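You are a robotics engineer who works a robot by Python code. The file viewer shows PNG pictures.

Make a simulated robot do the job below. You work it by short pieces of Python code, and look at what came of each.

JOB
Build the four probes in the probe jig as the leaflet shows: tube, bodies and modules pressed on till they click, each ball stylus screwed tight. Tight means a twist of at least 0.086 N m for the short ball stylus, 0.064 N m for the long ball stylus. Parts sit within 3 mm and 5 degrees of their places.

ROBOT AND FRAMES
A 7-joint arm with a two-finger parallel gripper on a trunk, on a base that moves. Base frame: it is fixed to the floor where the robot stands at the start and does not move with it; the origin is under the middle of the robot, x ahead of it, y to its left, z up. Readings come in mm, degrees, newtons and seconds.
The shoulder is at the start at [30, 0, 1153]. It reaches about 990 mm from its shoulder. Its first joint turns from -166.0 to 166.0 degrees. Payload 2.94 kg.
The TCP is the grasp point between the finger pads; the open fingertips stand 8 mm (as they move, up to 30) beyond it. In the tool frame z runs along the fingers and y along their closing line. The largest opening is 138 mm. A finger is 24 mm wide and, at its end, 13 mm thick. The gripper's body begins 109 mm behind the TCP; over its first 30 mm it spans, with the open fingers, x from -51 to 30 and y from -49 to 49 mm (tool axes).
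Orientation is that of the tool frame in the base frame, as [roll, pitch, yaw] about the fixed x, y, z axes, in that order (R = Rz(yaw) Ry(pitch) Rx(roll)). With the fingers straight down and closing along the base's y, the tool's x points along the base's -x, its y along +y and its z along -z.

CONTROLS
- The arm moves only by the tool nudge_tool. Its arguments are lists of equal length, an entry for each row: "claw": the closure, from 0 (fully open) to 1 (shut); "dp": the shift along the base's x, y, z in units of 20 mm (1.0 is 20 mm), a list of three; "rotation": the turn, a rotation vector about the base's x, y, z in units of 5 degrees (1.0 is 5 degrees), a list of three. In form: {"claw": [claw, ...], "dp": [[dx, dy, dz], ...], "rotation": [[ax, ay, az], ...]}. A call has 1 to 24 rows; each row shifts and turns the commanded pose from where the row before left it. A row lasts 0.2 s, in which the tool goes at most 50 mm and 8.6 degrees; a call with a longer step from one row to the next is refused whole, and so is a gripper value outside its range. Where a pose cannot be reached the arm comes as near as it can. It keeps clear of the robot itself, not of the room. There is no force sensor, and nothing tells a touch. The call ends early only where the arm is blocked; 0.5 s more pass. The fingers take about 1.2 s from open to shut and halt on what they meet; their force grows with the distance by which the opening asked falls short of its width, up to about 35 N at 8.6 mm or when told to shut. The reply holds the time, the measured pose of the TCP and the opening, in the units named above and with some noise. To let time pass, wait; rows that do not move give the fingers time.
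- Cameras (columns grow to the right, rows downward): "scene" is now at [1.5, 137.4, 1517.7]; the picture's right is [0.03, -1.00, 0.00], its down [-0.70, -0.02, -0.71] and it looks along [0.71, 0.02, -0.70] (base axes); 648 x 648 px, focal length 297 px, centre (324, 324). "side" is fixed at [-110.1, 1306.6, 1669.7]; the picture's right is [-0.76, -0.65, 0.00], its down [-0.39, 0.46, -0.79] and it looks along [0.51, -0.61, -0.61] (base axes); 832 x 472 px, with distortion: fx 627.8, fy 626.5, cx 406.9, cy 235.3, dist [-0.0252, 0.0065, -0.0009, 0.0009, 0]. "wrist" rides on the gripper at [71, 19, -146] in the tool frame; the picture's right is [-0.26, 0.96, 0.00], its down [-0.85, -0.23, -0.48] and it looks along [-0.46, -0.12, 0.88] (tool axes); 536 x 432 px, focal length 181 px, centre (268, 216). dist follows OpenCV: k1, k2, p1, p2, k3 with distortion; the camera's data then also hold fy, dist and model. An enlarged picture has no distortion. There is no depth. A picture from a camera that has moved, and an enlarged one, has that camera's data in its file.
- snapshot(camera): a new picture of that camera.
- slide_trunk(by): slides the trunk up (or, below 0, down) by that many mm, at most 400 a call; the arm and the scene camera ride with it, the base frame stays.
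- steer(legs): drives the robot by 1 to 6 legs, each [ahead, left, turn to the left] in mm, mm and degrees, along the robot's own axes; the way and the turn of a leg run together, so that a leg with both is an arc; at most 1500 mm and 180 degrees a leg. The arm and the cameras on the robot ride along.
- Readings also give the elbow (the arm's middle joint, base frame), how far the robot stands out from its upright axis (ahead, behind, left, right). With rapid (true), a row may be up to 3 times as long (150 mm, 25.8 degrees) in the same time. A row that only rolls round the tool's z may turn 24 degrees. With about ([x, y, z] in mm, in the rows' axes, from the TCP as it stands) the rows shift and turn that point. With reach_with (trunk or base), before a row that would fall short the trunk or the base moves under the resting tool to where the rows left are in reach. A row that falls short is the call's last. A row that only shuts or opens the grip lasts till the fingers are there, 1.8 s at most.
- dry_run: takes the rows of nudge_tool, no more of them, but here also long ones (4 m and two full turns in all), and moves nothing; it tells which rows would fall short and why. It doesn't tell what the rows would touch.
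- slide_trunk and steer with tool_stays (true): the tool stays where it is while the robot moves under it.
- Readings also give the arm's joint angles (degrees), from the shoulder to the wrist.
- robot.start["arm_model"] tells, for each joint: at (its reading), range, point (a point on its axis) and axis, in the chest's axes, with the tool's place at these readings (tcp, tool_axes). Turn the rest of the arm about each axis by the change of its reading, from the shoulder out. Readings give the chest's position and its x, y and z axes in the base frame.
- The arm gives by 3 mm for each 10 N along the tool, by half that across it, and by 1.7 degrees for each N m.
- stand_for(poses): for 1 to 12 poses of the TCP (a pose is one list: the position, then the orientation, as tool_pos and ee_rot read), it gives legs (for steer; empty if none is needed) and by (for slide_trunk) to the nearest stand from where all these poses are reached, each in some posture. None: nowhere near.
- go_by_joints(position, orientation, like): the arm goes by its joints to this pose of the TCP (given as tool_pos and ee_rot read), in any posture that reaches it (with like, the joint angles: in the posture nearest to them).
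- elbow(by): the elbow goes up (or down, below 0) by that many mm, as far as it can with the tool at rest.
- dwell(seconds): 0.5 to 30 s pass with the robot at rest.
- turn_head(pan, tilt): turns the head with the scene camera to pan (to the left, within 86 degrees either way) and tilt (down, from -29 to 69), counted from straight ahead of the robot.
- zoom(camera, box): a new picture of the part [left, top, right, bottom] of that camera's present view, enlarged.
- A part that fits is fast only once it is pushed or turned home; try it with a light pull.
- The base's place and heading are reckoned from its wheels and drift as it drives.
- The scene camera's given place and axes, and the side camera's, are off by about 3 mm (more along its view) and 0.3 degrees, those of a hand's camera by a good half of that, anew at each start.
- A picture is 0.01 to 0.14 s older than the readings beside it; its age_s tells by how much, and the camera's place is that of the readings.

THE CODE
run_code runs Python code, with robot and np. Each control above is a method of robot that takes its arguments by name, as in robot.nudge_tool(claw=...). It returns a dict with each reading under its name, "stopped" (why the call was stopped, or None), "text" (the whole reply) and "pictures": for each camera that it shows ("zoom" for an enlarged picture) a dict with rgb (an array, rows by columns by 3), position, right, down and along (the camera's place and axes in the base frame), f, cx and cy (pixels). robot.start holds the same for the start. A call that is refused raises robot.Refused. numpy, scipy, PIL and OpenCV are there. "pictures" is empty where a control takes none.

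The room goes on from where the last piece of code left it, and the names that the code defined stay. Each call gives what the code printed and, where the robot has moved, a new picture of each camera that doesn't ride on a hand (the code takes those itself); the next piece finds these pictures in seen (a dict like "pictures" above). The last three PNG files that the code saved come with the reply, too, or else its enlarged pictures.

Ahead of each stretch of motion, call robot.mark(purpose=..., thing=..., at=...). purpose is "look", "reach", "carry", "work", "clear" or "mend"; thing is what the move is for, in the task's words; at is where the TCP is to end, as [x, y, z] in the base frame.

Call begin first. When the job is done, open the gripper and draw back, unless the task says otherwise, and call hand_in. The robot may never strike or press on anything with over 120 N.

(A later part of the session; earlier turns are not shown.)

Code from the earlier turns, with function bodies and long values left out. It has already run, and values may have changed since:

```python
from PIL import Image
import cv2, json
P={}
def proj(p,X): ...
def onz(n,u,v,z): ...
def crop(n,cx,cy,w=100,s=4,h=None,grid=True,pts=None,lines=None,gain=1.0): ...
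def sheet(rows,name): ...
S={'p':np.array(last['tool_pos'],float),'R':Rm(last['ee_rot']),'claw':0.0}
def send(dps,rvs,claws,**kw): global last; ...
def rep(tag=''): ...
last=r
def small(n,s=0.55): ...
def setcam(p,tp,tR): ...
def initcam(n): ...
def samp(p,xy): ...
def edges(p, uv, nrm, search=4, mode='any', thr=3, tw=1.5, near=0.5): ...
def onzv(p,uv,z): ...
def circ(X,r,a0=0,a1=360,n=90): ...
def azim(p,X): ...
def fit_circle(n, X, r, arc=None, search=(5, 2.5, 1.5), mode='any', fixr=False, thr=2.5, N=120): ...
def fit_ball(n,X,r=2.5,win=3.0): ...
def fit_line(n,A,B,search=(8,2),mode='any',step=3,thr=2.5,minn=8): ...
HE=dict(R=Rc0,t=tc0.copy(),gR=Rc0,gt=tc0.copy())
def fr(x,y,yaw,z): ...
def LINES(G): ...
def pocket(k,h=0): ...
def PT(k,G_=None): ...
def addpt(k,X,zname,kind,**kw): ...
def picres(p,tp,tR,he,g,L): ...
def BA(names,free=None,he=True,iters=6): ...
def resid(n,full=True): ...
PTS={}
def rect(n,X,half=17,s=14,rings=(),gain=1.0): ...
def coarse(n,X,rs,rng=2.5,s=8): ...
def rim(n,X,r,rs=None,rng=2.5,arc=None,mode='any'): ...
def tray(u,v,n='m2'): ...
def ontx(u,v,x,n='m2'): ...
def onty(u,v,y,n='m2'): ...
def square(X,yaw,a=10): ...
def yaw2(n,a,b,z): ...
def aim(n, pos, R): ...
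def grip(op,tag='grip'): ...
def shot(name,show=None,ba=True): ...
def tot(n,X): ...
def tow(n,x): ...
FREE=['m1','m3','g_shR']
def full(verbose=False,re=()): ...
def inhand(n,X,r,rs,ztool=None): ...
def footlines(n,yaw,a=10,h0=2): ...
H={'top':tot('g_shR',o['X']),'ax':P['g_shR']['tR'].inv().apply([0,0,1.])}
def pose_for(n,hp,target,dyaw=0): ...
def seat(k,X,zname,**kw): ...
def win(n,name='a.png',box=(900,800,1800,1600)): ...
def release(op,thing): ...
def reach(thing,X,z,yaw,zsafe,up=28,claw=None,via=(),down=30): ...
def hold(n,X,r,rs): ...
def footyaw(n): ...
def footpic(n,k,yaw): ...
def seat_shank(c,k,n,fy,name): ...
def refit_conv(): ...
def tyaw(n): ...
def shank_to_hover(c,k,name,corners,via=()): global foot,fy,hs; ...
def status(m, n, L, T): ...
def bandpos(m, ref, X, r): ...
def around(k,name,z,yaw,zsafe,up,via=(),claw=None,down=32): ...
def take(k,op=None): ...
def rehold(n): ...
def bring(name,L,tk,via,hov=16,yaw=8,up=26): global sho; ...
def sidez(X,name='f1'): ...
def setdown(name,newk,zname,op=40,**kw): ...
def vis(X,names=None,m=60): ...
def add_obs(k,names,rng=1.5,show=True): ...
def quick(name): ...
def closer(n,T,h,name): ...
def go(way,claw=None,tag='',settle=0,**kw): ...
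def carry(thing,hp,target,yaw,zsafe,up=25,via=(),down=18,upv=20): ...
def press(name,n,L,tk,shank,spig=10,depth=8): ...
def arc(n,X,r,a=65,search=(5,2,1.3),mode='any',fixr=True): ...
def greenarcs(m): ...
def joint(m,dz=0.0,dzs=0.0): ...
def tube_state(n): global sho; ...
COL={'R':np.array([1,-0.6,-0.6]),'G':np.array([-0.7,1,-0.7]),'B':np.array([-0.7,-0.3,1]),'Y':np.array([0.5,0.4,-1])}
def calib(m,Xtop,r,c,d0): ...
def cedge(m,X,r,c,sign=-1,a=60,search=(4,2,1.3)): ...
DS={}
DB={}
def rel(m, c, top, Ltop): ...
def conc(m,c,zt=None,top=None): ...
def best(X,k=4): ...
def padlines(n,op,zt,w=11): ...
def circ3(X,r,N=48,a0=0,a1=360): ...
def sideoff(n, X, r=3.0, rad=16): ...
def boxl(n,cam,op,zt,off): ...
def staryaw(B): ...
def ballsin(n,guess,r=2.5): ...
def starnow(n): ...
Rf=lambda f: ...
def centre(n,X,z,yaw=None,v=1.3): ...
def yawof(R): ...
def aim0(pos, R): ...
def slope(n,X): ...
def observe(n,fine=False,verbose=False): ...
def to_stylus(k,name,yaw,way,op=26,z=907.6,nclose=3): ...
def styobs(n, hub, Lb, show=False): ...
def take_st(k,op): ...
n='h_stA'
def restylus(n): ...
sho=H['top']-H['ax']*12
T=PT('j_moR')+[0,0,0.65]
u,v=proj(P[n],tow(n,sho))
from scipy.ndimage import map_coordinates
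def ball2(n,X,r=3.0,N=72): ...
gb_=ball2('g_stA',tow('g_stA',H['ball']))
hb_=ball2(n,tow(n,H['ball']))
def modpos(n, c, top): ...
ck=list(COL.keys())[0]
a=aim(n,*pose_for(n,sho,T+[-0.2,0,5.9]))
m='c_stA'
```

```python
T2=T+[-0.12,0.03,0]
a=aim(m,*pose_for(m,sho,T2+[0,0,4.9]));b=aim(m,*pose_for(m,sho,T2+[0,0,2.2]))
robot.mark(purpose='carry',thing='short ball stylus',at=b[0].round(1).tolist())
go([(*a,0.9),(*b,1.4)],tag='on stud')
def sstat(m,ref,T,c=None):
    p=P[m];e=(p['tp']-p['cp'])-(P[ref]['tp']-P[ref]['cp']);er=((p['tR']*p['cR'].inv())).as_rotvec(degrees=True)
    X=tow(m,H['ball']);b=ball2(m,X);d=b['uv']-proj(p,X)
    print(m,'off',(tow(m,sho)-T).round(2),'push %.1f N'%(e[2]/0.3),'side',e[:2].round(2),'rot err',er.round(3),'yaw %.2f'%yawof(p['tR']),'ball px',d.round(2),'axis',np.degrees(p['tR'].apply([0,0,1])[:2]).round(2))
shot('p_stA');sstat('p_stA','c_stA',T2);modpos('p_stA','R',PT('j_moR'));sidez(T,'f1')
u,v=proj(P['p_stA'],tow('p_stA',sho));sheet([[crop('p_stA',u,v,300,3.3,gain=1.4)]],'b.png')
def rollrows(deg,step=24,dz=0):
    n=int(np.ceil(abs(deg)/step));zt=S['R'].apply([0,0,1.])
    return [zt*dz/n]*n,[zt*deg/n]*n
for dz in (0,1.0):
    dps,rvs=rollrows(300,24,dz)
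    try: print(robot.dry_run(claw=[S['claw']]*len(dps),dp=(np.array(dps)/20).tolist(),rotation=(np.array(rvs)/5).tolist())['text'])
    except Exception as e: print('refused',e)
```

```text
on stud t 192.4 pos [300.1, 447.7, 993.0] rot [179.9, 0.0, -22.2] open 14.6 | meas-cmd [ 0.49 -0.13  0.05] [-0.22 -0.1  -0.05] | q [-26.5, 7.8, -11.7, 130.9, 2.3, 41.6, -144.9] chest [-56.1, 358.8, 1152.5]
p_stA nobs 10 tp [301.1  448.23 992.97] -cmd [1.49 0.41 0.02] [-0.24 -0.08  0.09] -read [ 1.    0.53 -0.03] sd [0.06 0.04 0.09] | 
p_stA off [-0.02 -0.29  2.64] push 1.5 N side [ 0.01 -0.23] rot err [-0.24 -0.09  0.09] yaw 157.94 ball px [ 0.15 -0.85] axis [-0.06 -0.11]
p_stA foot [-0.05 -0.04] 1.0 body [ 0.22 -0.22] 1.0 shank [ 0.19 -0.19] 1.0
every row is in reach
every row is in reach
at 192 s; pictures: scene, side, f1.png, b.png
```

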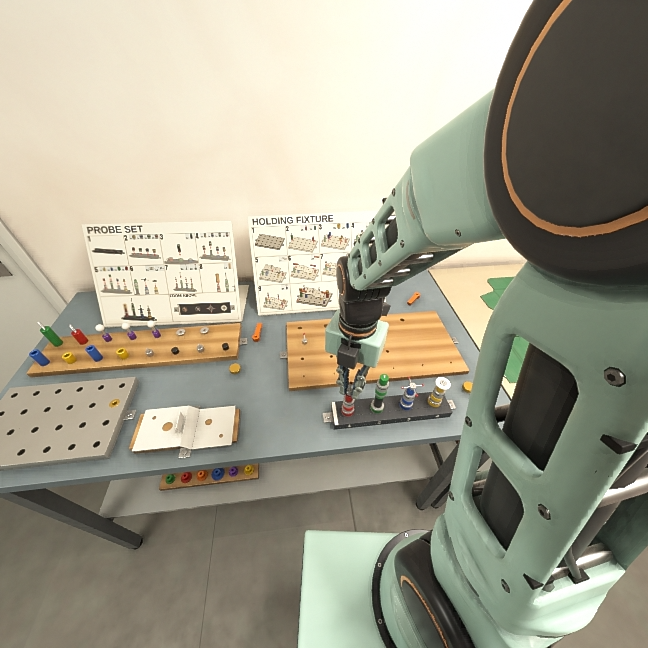

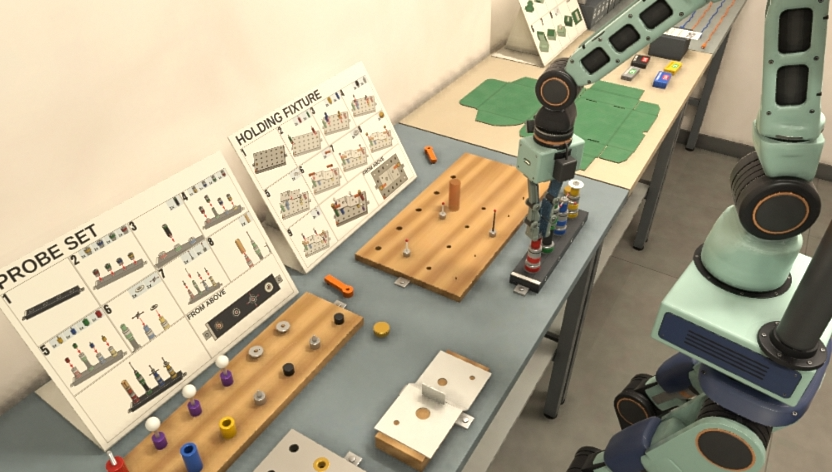

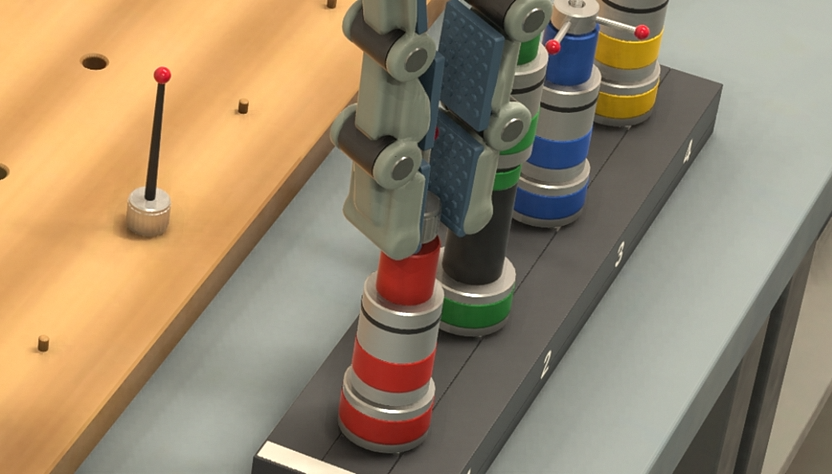

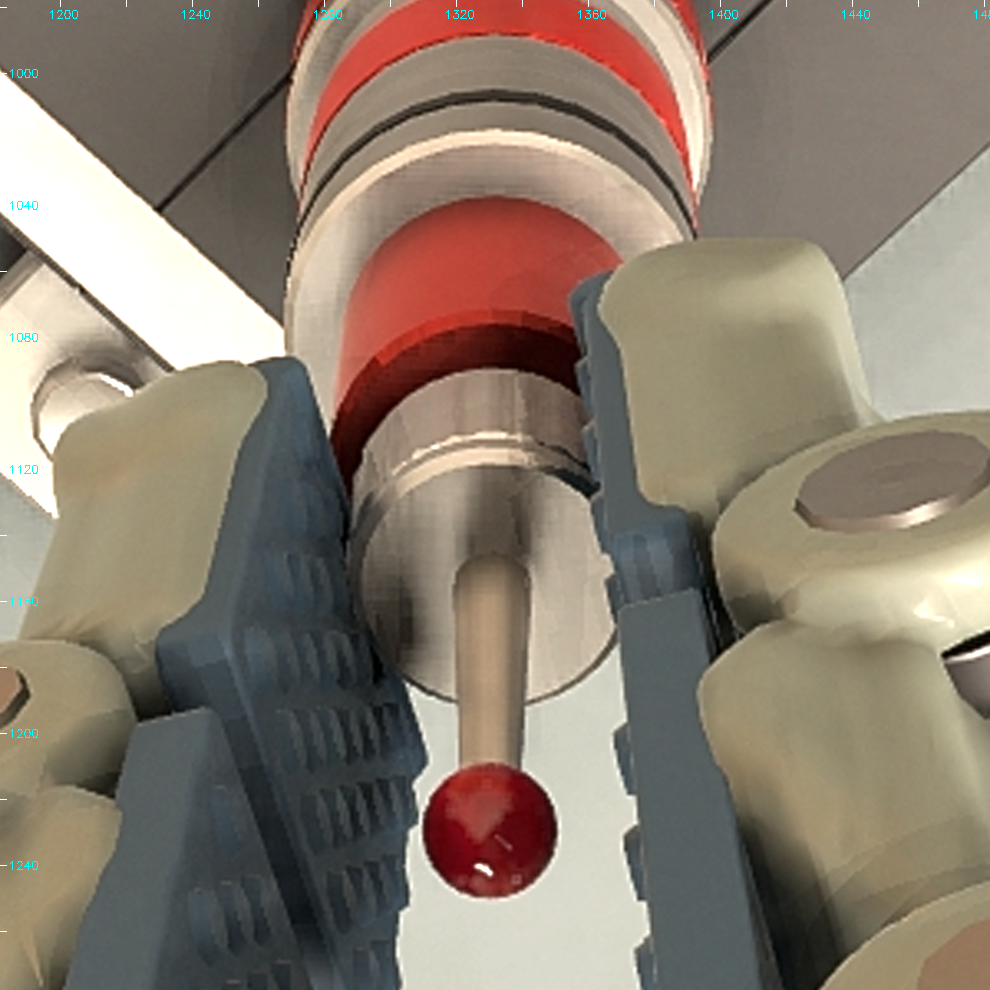

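```python
def roll(deg,push=0,step=23.5,claw=None,tag='roll'):
    n=int(np.ceil(abs(deg)/step+1));w=np.ones(n);w[0]=w[-1]=0.5;w=w/w.sum()
    zt=S['R'].apply([0,0,1.]);dps=[np.zeros(3)]*n;rvs=[zt*deg*x for x in w]
    if np.any(push): 
        d=np.array([0,0,-push]) if np.isscalar(push) else np.array(push,float)
        dps=[d]+dps;rvs=[np.zeros(3)]+rvs
    c=S['claw'] if claw is None else claw
    send(dps,rvs,[c]*len(dps));rep(tag)
robot.mark(purpose='work',thing='screw the short ball stylus onto the red probe',at=(P['p_stA']['tp']-[0,0,2.6]).round(1).tolist())
roll(150,push=1.2)
m='a1';shot(m);sstat(m,'c_stA',T2);modpos(m,'R',PT('j_moR'));sidez(T,'f1')
u,v=proj(P[m],tow(m,sho));sheet([[crop(m,u,v,300,3.3,gain=1.2)]],'b.png')
```

```text
roll t 194.6 pos [300.3, 448.0, 992.6] rot [-180.0, 0.0, -171.8] open 14.6 | meas-cmd [0.69 0.17 0.85] [-0.13 -0.14  0.35] | q [-43.4, 8.8, -29.8, 131.0, 6.6, 41.5, 0.6] chest [-56.2, 358.8, 1152.9]
a1 nobs 13 tp [300.47 448.3  992.53] -cmd [0.86 0.47 0.79] [-0.07 -0.21  0.4 ] -read [ 0.17  0.3  -0.07] sd [0.06 0.05 0.09] | 
a1 off [-0.12  0.28  2.21] push 4.0 N side [-0.61 -0.17] rot err [-0.07 -0.21  0.4 ] yaw 8.25 ball px [ 0.36 -1.27] axis [0.06 0.06]
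a1 foot [-0.11  0.05] 1.0 body [-0.16 -0.06] 1.0 shank [ 0.03 -0.15] 0.96
at 195 s; pictures: scene, side, f1.png, b.png
```

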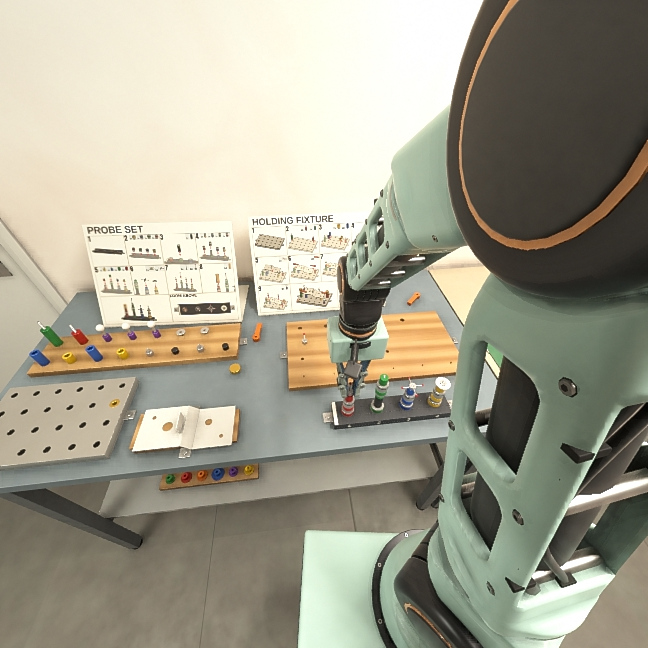

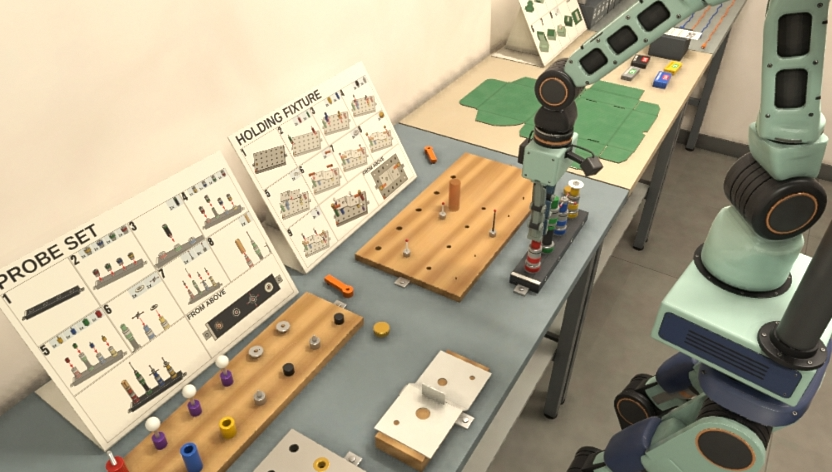

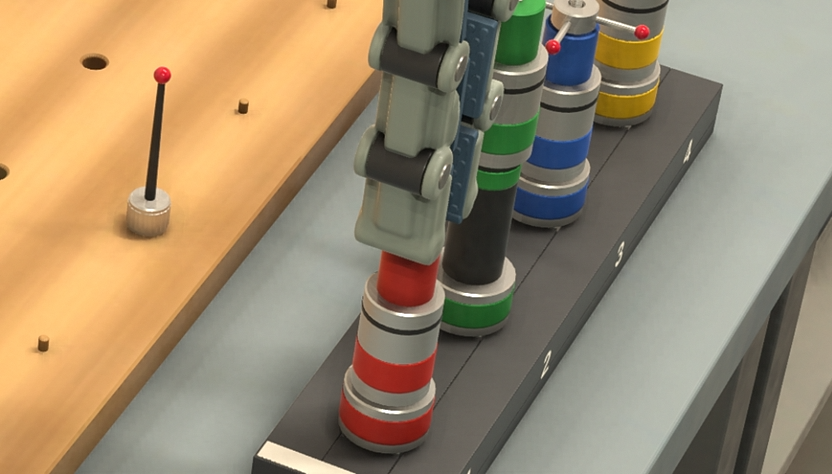

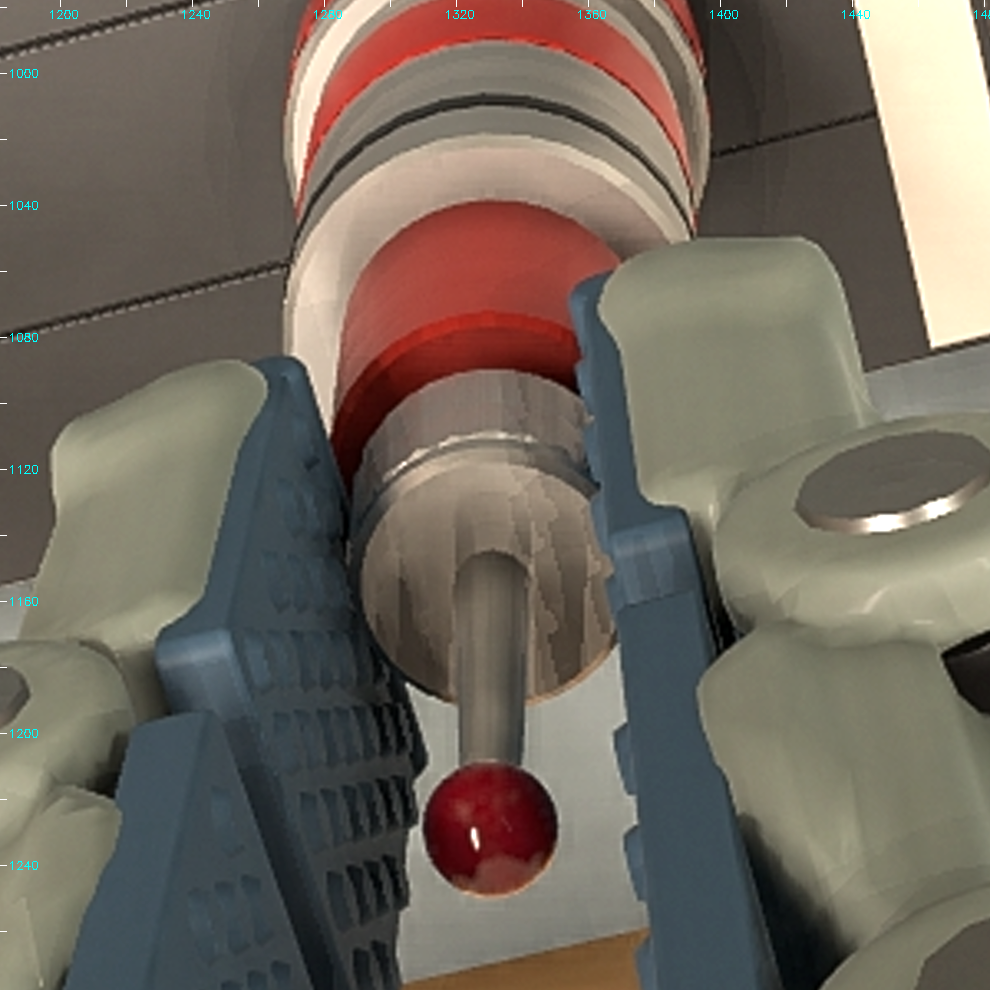

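```python
roll(160)
m='a2';shot(m);full(re=[m]);T=PT('j_moR')+[0,0,0.65];T2=T+[-0.12,0.03,0]
h,b=tot('g_stA',styobs('g_stA',PT('stA')-[0,0,26],26)[0]),None;H['top']=h;H['ball']=tot('g_stA',onz('g_stA',*gb_['uv'],PT('stA')[2]));sho=H['top']-H['ax']*12;print(H['top'],H['ball'],HE['t'])
for m in ['p_stA','a1','a2']: sstat(m,'c_stA',T2);modpos(m,'R',PT('j_moR'))
sidez(T,'f1');print(last["joints allow a turn about the tool's z of"])
u,v=proj(P[m],tow(m,sho));sheet([[crop(m,u,v,300,3.3,gain=1.2)]],'b.png');Image.fromarray(small(m,0.5)).save('a.png')
```

```text
roll t 196.6 pos [300.5, 447.9, 992.9] rot [-180.0, -0.1, 27.9] open 14.6 | meas-cmd [0.89 0.07 1.15] [-0.08 -0.23  0.05] | q [-70.6, 14.5, -60.4, 131.1, 18.6, 43.0, 149.2] chest [-57.0, 359.5, 1152.7]
a2 nobs 12 tp [300.95 448.36 992.25] -cmd [1.34 0.53 0.5 ] [-0.06 -0.25  0.05] -read [ 0.45  0.46 -0.65] sd [0.05 0.05 0.07] | 
[-0.14  0.22 19.34] [ 0.    0.2  -6.66] [  71.52   21.08 -144.63]
p_stA off [ 0.01 -0.29  2.65] push 1.5 N side [ 0.01 -0.23] rot err [-0.23 -0.06  0.09] yaw 157.94 ball px [ 0.09 -0.76] axis [-0.08 -0.1 ]
p_stA foot [-0.03 -0.04] 1.0 body [ 0.23 -0.2 ] 1.0 shank [ 0.19 -0.17] 1.0
a1 off [-0.08  0.29  2.32] push 4.4 N side [-0.47 -0.12] rot err [-0.07 -0.17  0.4 ] yaw 8.25 ball px [ 0.29 -1.19] axis [0.03 0.06]
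a1 foot [-0.05  0.05] 1.0 body [-0.13 -0.07] 1.0 shank [ 0.05 -0.16] 0.98
a2 off [ 0.16 -0.26  1.95] push 3.2 N side [-0.13 -0.18] rot err [-0.06 -0.24  0.06] yaw -152.09 ball px [-1.65 -1.27] axis [0.1  0.07]
a2 foot [-0.11 -0.16] 0.97 body [ 0.11 -0.2 ] 1.0 shank [-0.   -0.25] 0.99
[70.0, -340.0]
at 197 s; pictures: scene, side, f1.png, b.png, a.png
```

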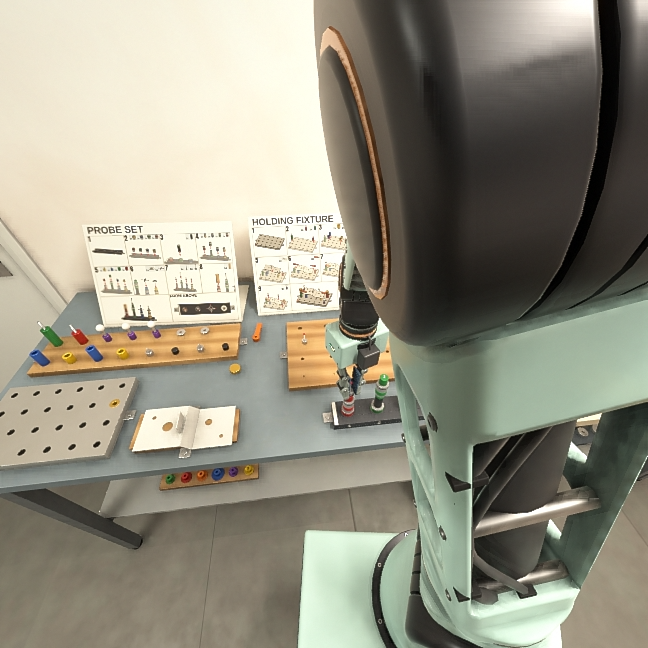

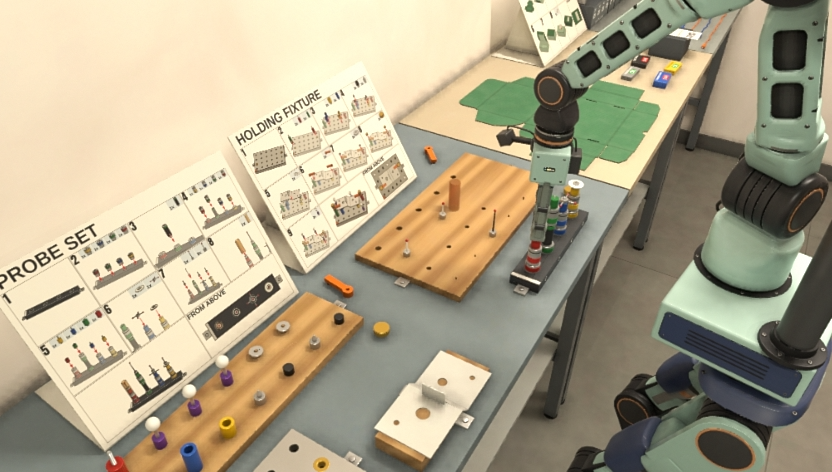

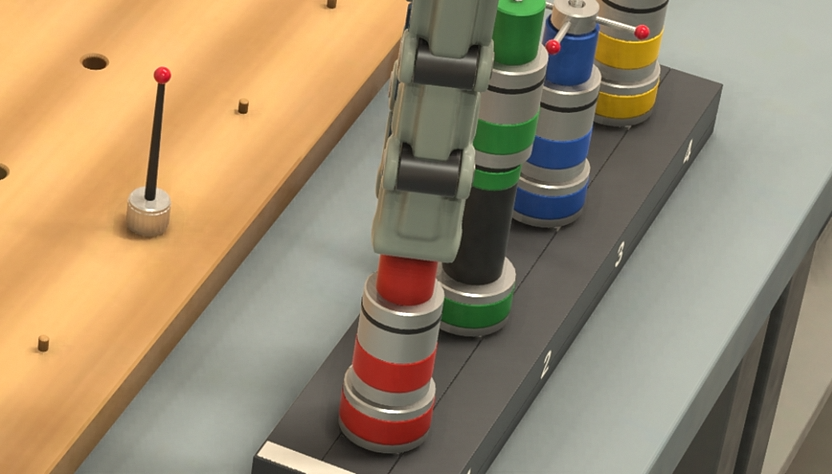

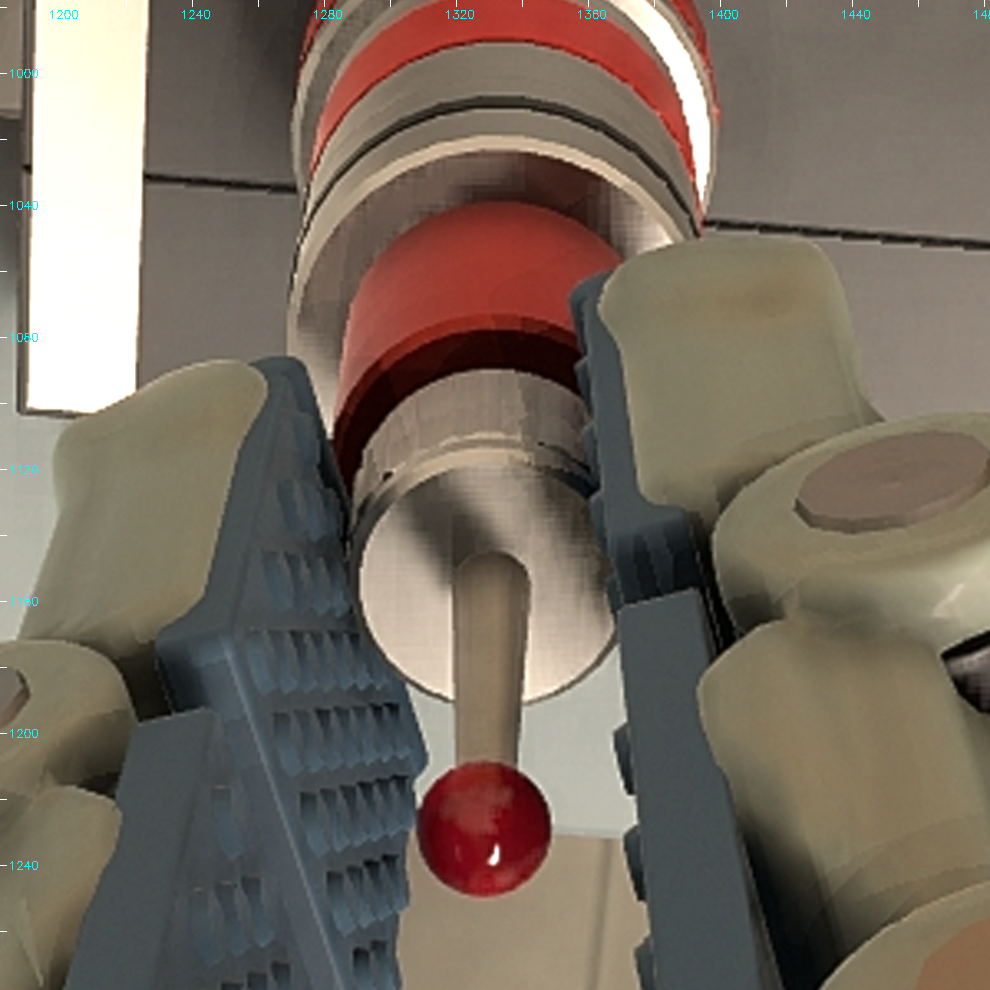

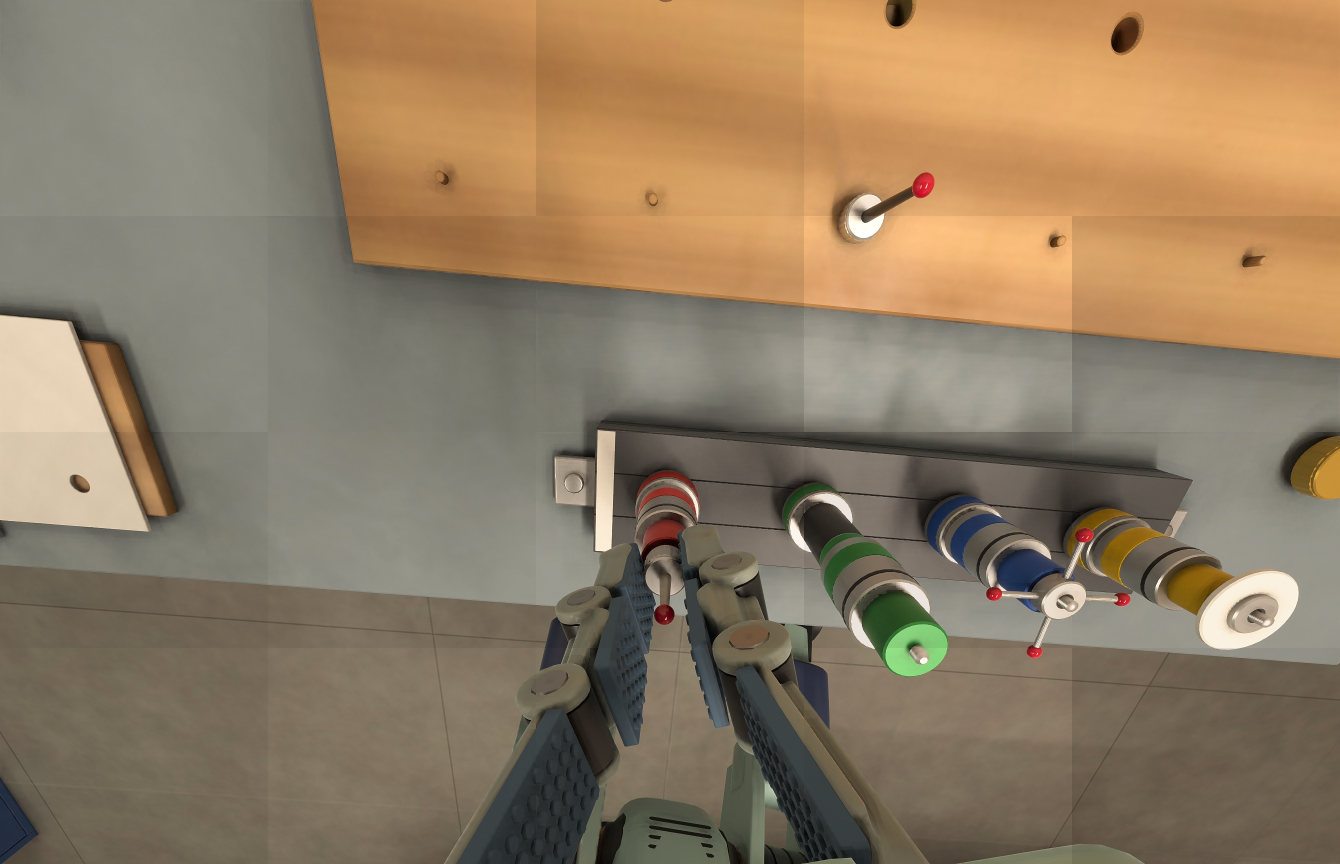

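```python
def roll(deg,feed=(0,0,0),step=23.5,claw=None,tag='roll',pre=None):
    n=int(np.ceil(abs(deg)/step+1));w=np.ones(n);w[0]=w[-1]=0.5;w=w/w.sum()
    zt=S['R'].apply([0,0,1.]);feed=np.array([0,0,-feed]) if np.isscalar(feed) else np.array(feed,float)
    rvs=[zt*deg*x for x in w];dps=[feed*x for x in w]
    c=S['claw'] if claw is None else claw
    try: send(dps,rvs,[c]*len(dps))
    except robot.Refused as e:
        print('refused:',e);send([feed]+[np.zeros(3)]*n,[np.zeros(3)]+rvs,[c]*(n+1))
    rep(tag)
def rib(m,X,show=False):
    # phase of the knurl on the near side of the hub, in the hand's frame
    pass
grip(22,'open')
m='a2o';shot(m);sstat(m,'c_stA',T2)
roll(-322,feed=-0.75,tag='back')
grip(9)
m='a3';shot(m);sstat(m,'c_stA',T2);modpos(m,'R',PT('j_moR'));sidez(T,'f1')
u,v=proj(P[m],tow(m,sho));sheet([[crop(m,u,v,250,3,gain=1.2),crop('a2o',u,v,250,3,gain=1.2)]],'b.png')
```

```text
open t 197.2 pos [301.9, 447.5, 991.7] rot [180.0, 0.0, 27.6] open 22.7 | meas-cmd [ 2.29 -0.33 -0.05] [-0.13 -0.14 -0.25] | q [-70.5, 14.6, -60.3, 131.2, 18.8, 42.9, 149.2] chest [-56.8, 359.4, 1152.6]
a2o nobs 12 tp [300.93 448.28 991.14] -cmd [ 1.32  0.46 -0.61] [-0.09 -0.22 -0.15] -read [-0.97  0.78 -0.56] sd [0.05 0.05 0.07] | 
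a2o off [ 0.19 -0.21  0.8 ] push -0.7 N side [-0.09 -0.1 ] rot err [-0.09 -0.22 -0.15] yaw -152.30 ball px [-0.25  4.26] axis [0.08 0.04]
back t 200.7 pos [301.1, 448.1, 993.5] rot [179.9, 0.3, -9.8] open 22.7 | meas-cmd [1.49 0.27 1.  ] [-0.18  0.17  0.35] | q [-24.6, 8.0, -10.0, 130.9, 2.3, 41.6, -157.4] chest [-56.8, 359.4, 1152.2]
grip t 201.2 pos [301.0, 448.2, 993.5] rot [179.9, 0.3, -9.8] open 14.5 | meas-cmd [1.39 0.37 1.  ] [-0.18  0.17  0.35] | q [-24.6, 7.9, -10.0, 130.9, 2.3, 41.6, -157.4] chest [-56.8, 359.5, 1152.2]
a3 nobs 13 tp [300.36 448.22 992.18] -cmd [ 0.75  0.39 -0.31] [-0.07  0.21  0.4 ] -read [-0.64  0.02 -1.32] sd [0.05 0.04 0.07] | 
a3 off [-0.77 -0.19  1.85] push 0.3 N side [-0.65 -0.17] rot err [-0.07  0.21  0.4 ] yaw 170.25 ball px [-1.97 -2.58] axis [-0.36  0.06]
a3 foot [-0.19 -0.16] 1.0 body [ 0.04 -0.29] 1.0 shank [-0.02 -0.22] 0.99
at 201 s; pictures: scene, side, f1.png, b.png
```

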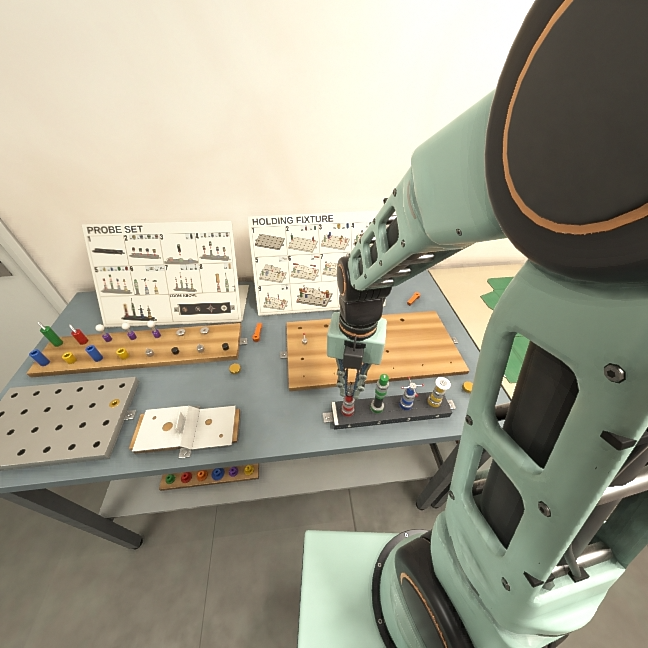

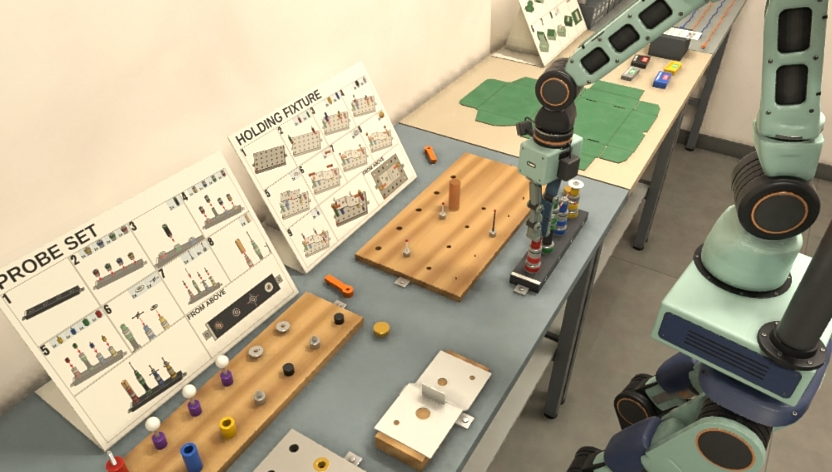

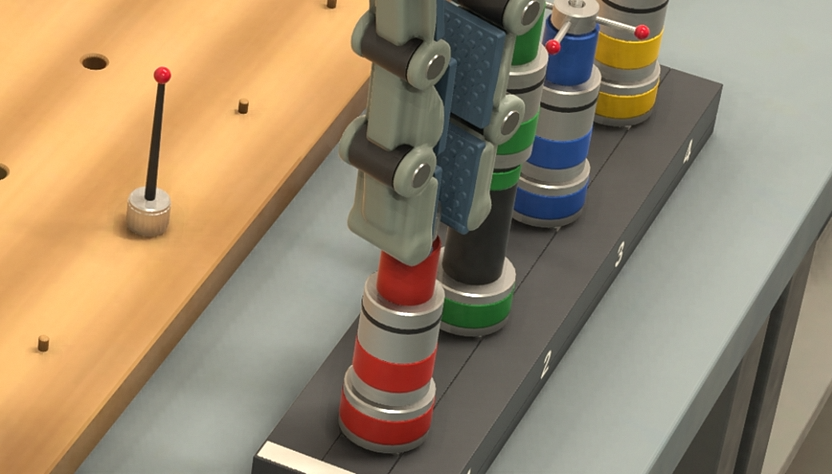

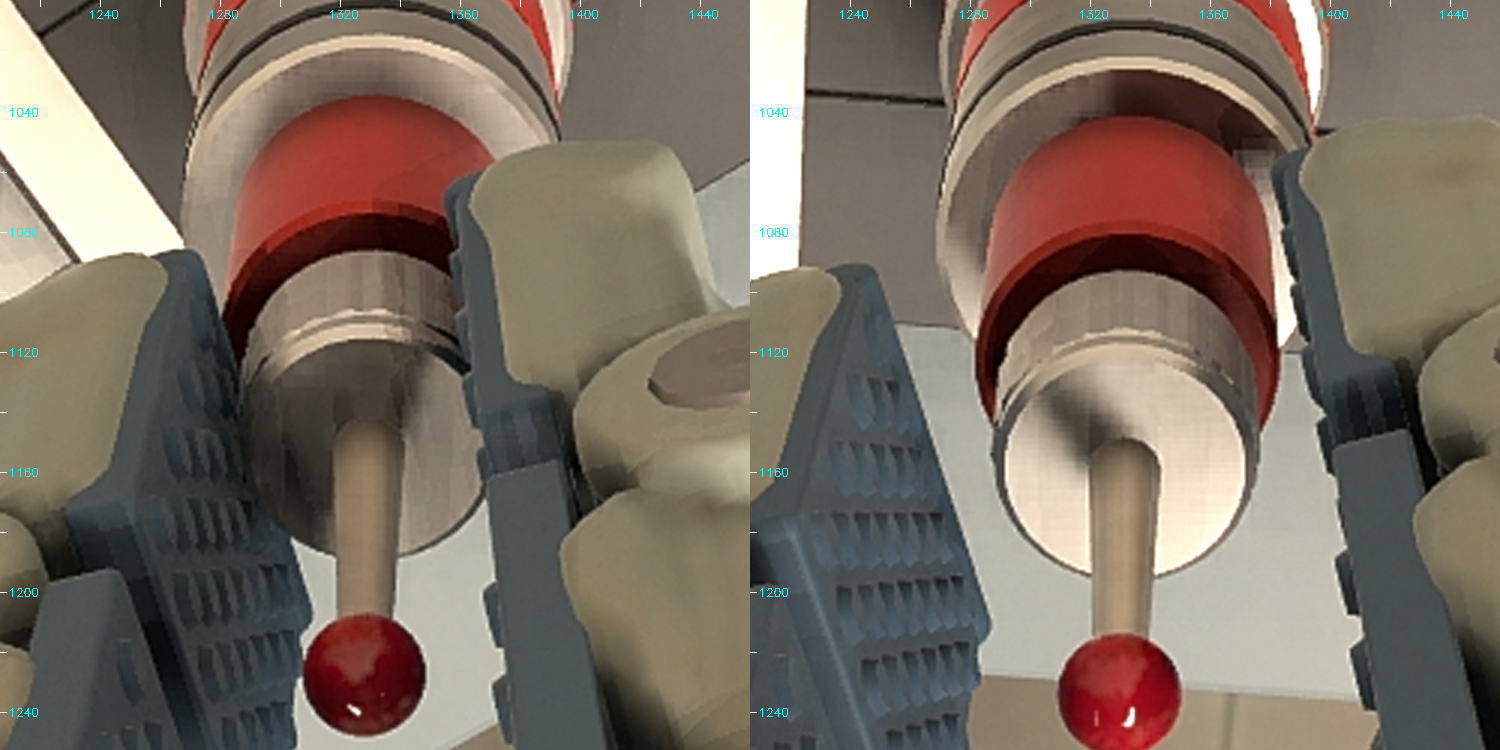

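```python
def srel(m,c,top,Lb=26):
    # height of the stylus over its seat, from the hub's top rim against the module's foot
    pass
roll(326,feed=1.1,tag='screw')
m='a4';shot(m);sstat(m,'c_stA',T2);modpos(m,'R',PT('j_moR'));print('sank',P['a3']['tp'][2]-P[m]['tp'][2])
u,v=proj(P[m],tow(m,sho));sheet([[crop(m,u,v,250,3,gain=1.2),crop('a3',u,v,250,3,gain=1.2)]],'b.png')
```

```text
screw t 204.6 pos [302.0, 447.6, 991.8] rot [-179.8, 0.0, 23.8] open 14.5 | meas-cmd [ 2.39 -0.23  0.4 ] [ 0.05 -0.06 -0.05] | q [-70.6, 14.6, -60.6, 131.2, 19.1, 43.1, 152.6] chest [-56.8, 359.5, 1152.6]
a4 nobs 11 tp [300.85 448.01 991.61] -cmd [1.24 0.18 0.22] [ 0.09 -0.16  0.1 ] -read [-1.15  0.41 -0.19] sd [0.06 0.05 0.07] | 
a4 off [ 0.05 -0.38  1.28] push 2.1 N side [-0.17 -0.38] rot err [ 0.09 -0.16  0.1 ] yaw -156.05 ball px [-3.43 -5.81] axis [0.01 0.22]
a4 foot [ 0.22 -0.06] 0.98 body [ 0.31 -0.12] 1.0 shank [ 0.12 -0.15] 0.99
sank 0.5704004965381273
at 205 s; pictures: scene, side, b.png
```

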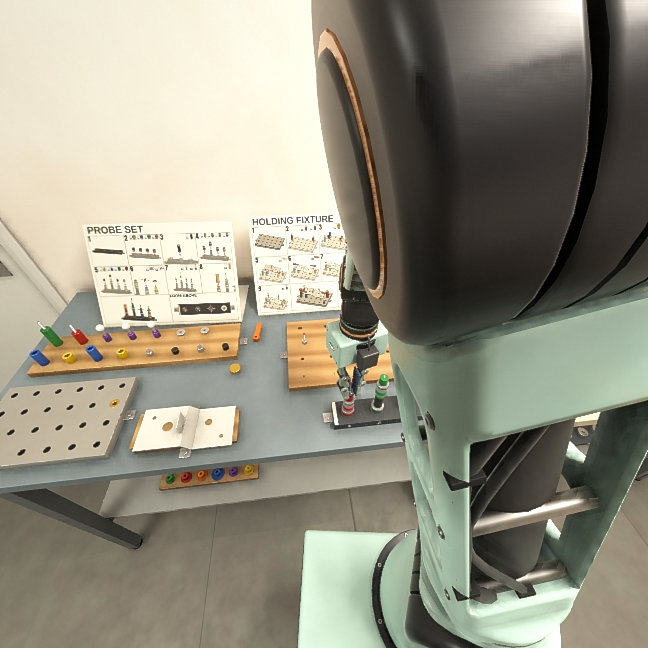

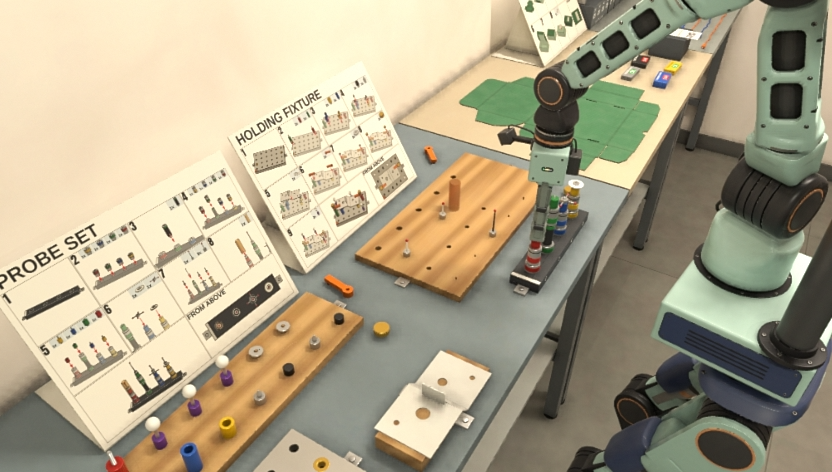

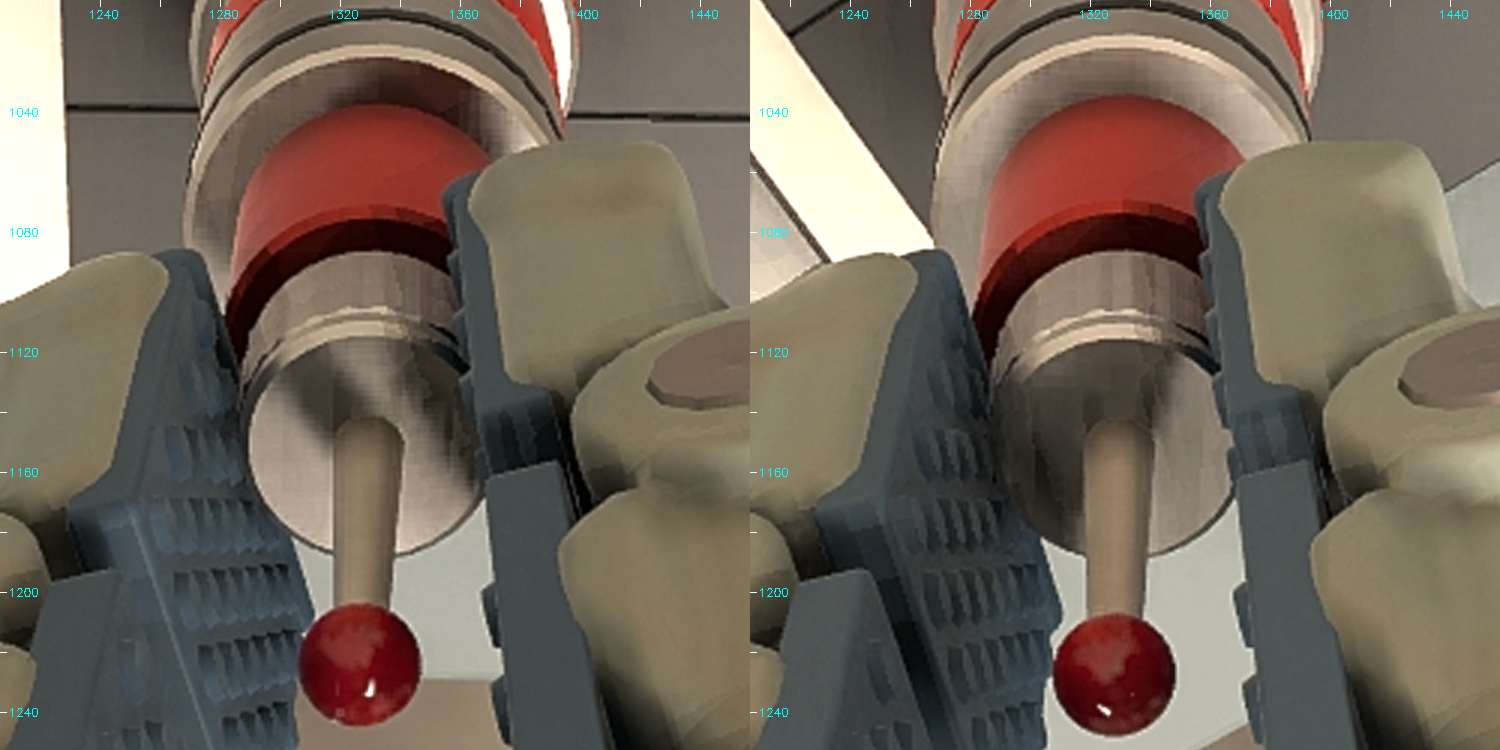

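```python
def springback(a,b): return yawof(P[b]['tR'])-yawof(P[a]['tR'])
grip(22,'open');shot('a4o');sstat('a4o','c_stA',T2);print('spring back',springback('a4','a4o'))
roll(-326,feed=(0.55,0,0.5),tag='back')
grip(9)
m='a5';shot(m);sstat(m,'c_stA',T2)
roll(326,feed=(-0.55,0,-1.1),tag='screw')
m='a6';shot(m);sstat(m,'c_stA',T2);modpos(m,'R',PT('j_moR'));print('sank',P['a5']['tp'][2]-P[m]['tp'][2])
u,v=proj(P[m],tow(m,sho));sheet([[crop(k,u,v,200,3,gain=1.2) for k in ['a4o','a5','a6']]],'b.png')
```

```text
open t 205.1 pos [302.0, 447.6, 991.8] rot [-179.8, 0.0, 23.9] open 22.5 | meas-cmd [ 2.39 -0.23  0.4 ] [ 0.05 -0.06  0.05] | q [-70.5, 14.6, -60.5, 131.2, 19.1, 43.1, 152.6] chest [-56.8, 359.4, 1152.6]
a4o nobs 11 tp [300.83 447.9  991.6 ] -cmd [1.22 0.07 0.21] [ 0.08 -0.16  0.12] -read [-1.17  0.3  -0.2 ] sd [0.06 0.05 0.07] | 
a4o off [ 0.04 -0.49  1.27] push 2.0 N side [-0.19 -0.49] rot err [ 0.08 -0.16  0.12] yaw -156.03 ball px [-3.2  -1.35] axis [0.02 0.21]
spring back 0.019354043781788732
back t 208.8 pos [302.0, 447.7, 991.7] rot [-180.0, 0.0, -9.7] open 22.5 | meas-cmd [ 1.84 -0.13 -0.2 ] [-0.13 -0.14  0.45] | q [-24.3, 7.9, -9.6, 131.1, 2.0, 41.1, -157.1] chest [-56.8, 359.5, 1152.4]
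grip t 209.3 pos [301.9, 447.7, 991.7] rot [180.0, 0.0, -9.6] open 14.2 | meas-cmd [ 1.74 -0.13 -0.2 ] [-0.13 -0.14  0.55] | q [-24.3, 7.9, -9.6, 131.1, 2.0, 41.1, -157.1] chest [-56.8, 359.5, 1152.4]
a5 nobs 13 tp [300.86 447.85 991.43] -cmd [ 0.7   0.02 -0.46] [-0.15 -0.09  0.42] -read [-1.04  0.15 -0.27] sd [0.05 0.04 0.07] | 
a5 off [-0.1 -0.6  1.1] push -0.2 N side [-0.71 -0.54] rot err [-0.15 -0.1   0.42] yaw 170.27 ball px [-0.64 -0.54] axis [-0.05 -0.02]
screw t 212.7 pos [300.6, 447.8, 990.8] rot [-179.7, 0.0, 23.9] open 14.2 | meas-cmd [ 0.99 -0.03  0.  ] [ 0.14 -0.02  0.05] | q [-70.7, 15.0, -60.8, 131.2, 19.8, 43.1, 152.0] chest [-56.9, 359.5, 1152.7]
a6 nobs 11 tp [300.88 448.11 990.75] -cmd [ 1.27  0.28 -0.04] [ 0.14 -0.09  0.01] -read [ 0.28  0.31 -0.05] sd [0.06 0.05 0.07] | 
a6 off [ 0.05 -0.25  0.42] push 1.2 N side [-0.14 -0.28] rot err [ 0.14 -0.09  0.01] yaw -156.14 ball px [-2.47 -0.09] axis [-0.05  0.27]
a6 foot [-0.09 -0.14] 0.95 body [ 0.15 -0.14] 0.99 shank [ 0.05 -0.16] 1.0
sank 0.6790421120088013
at 213 s; pictures: scene, side, b.png
```

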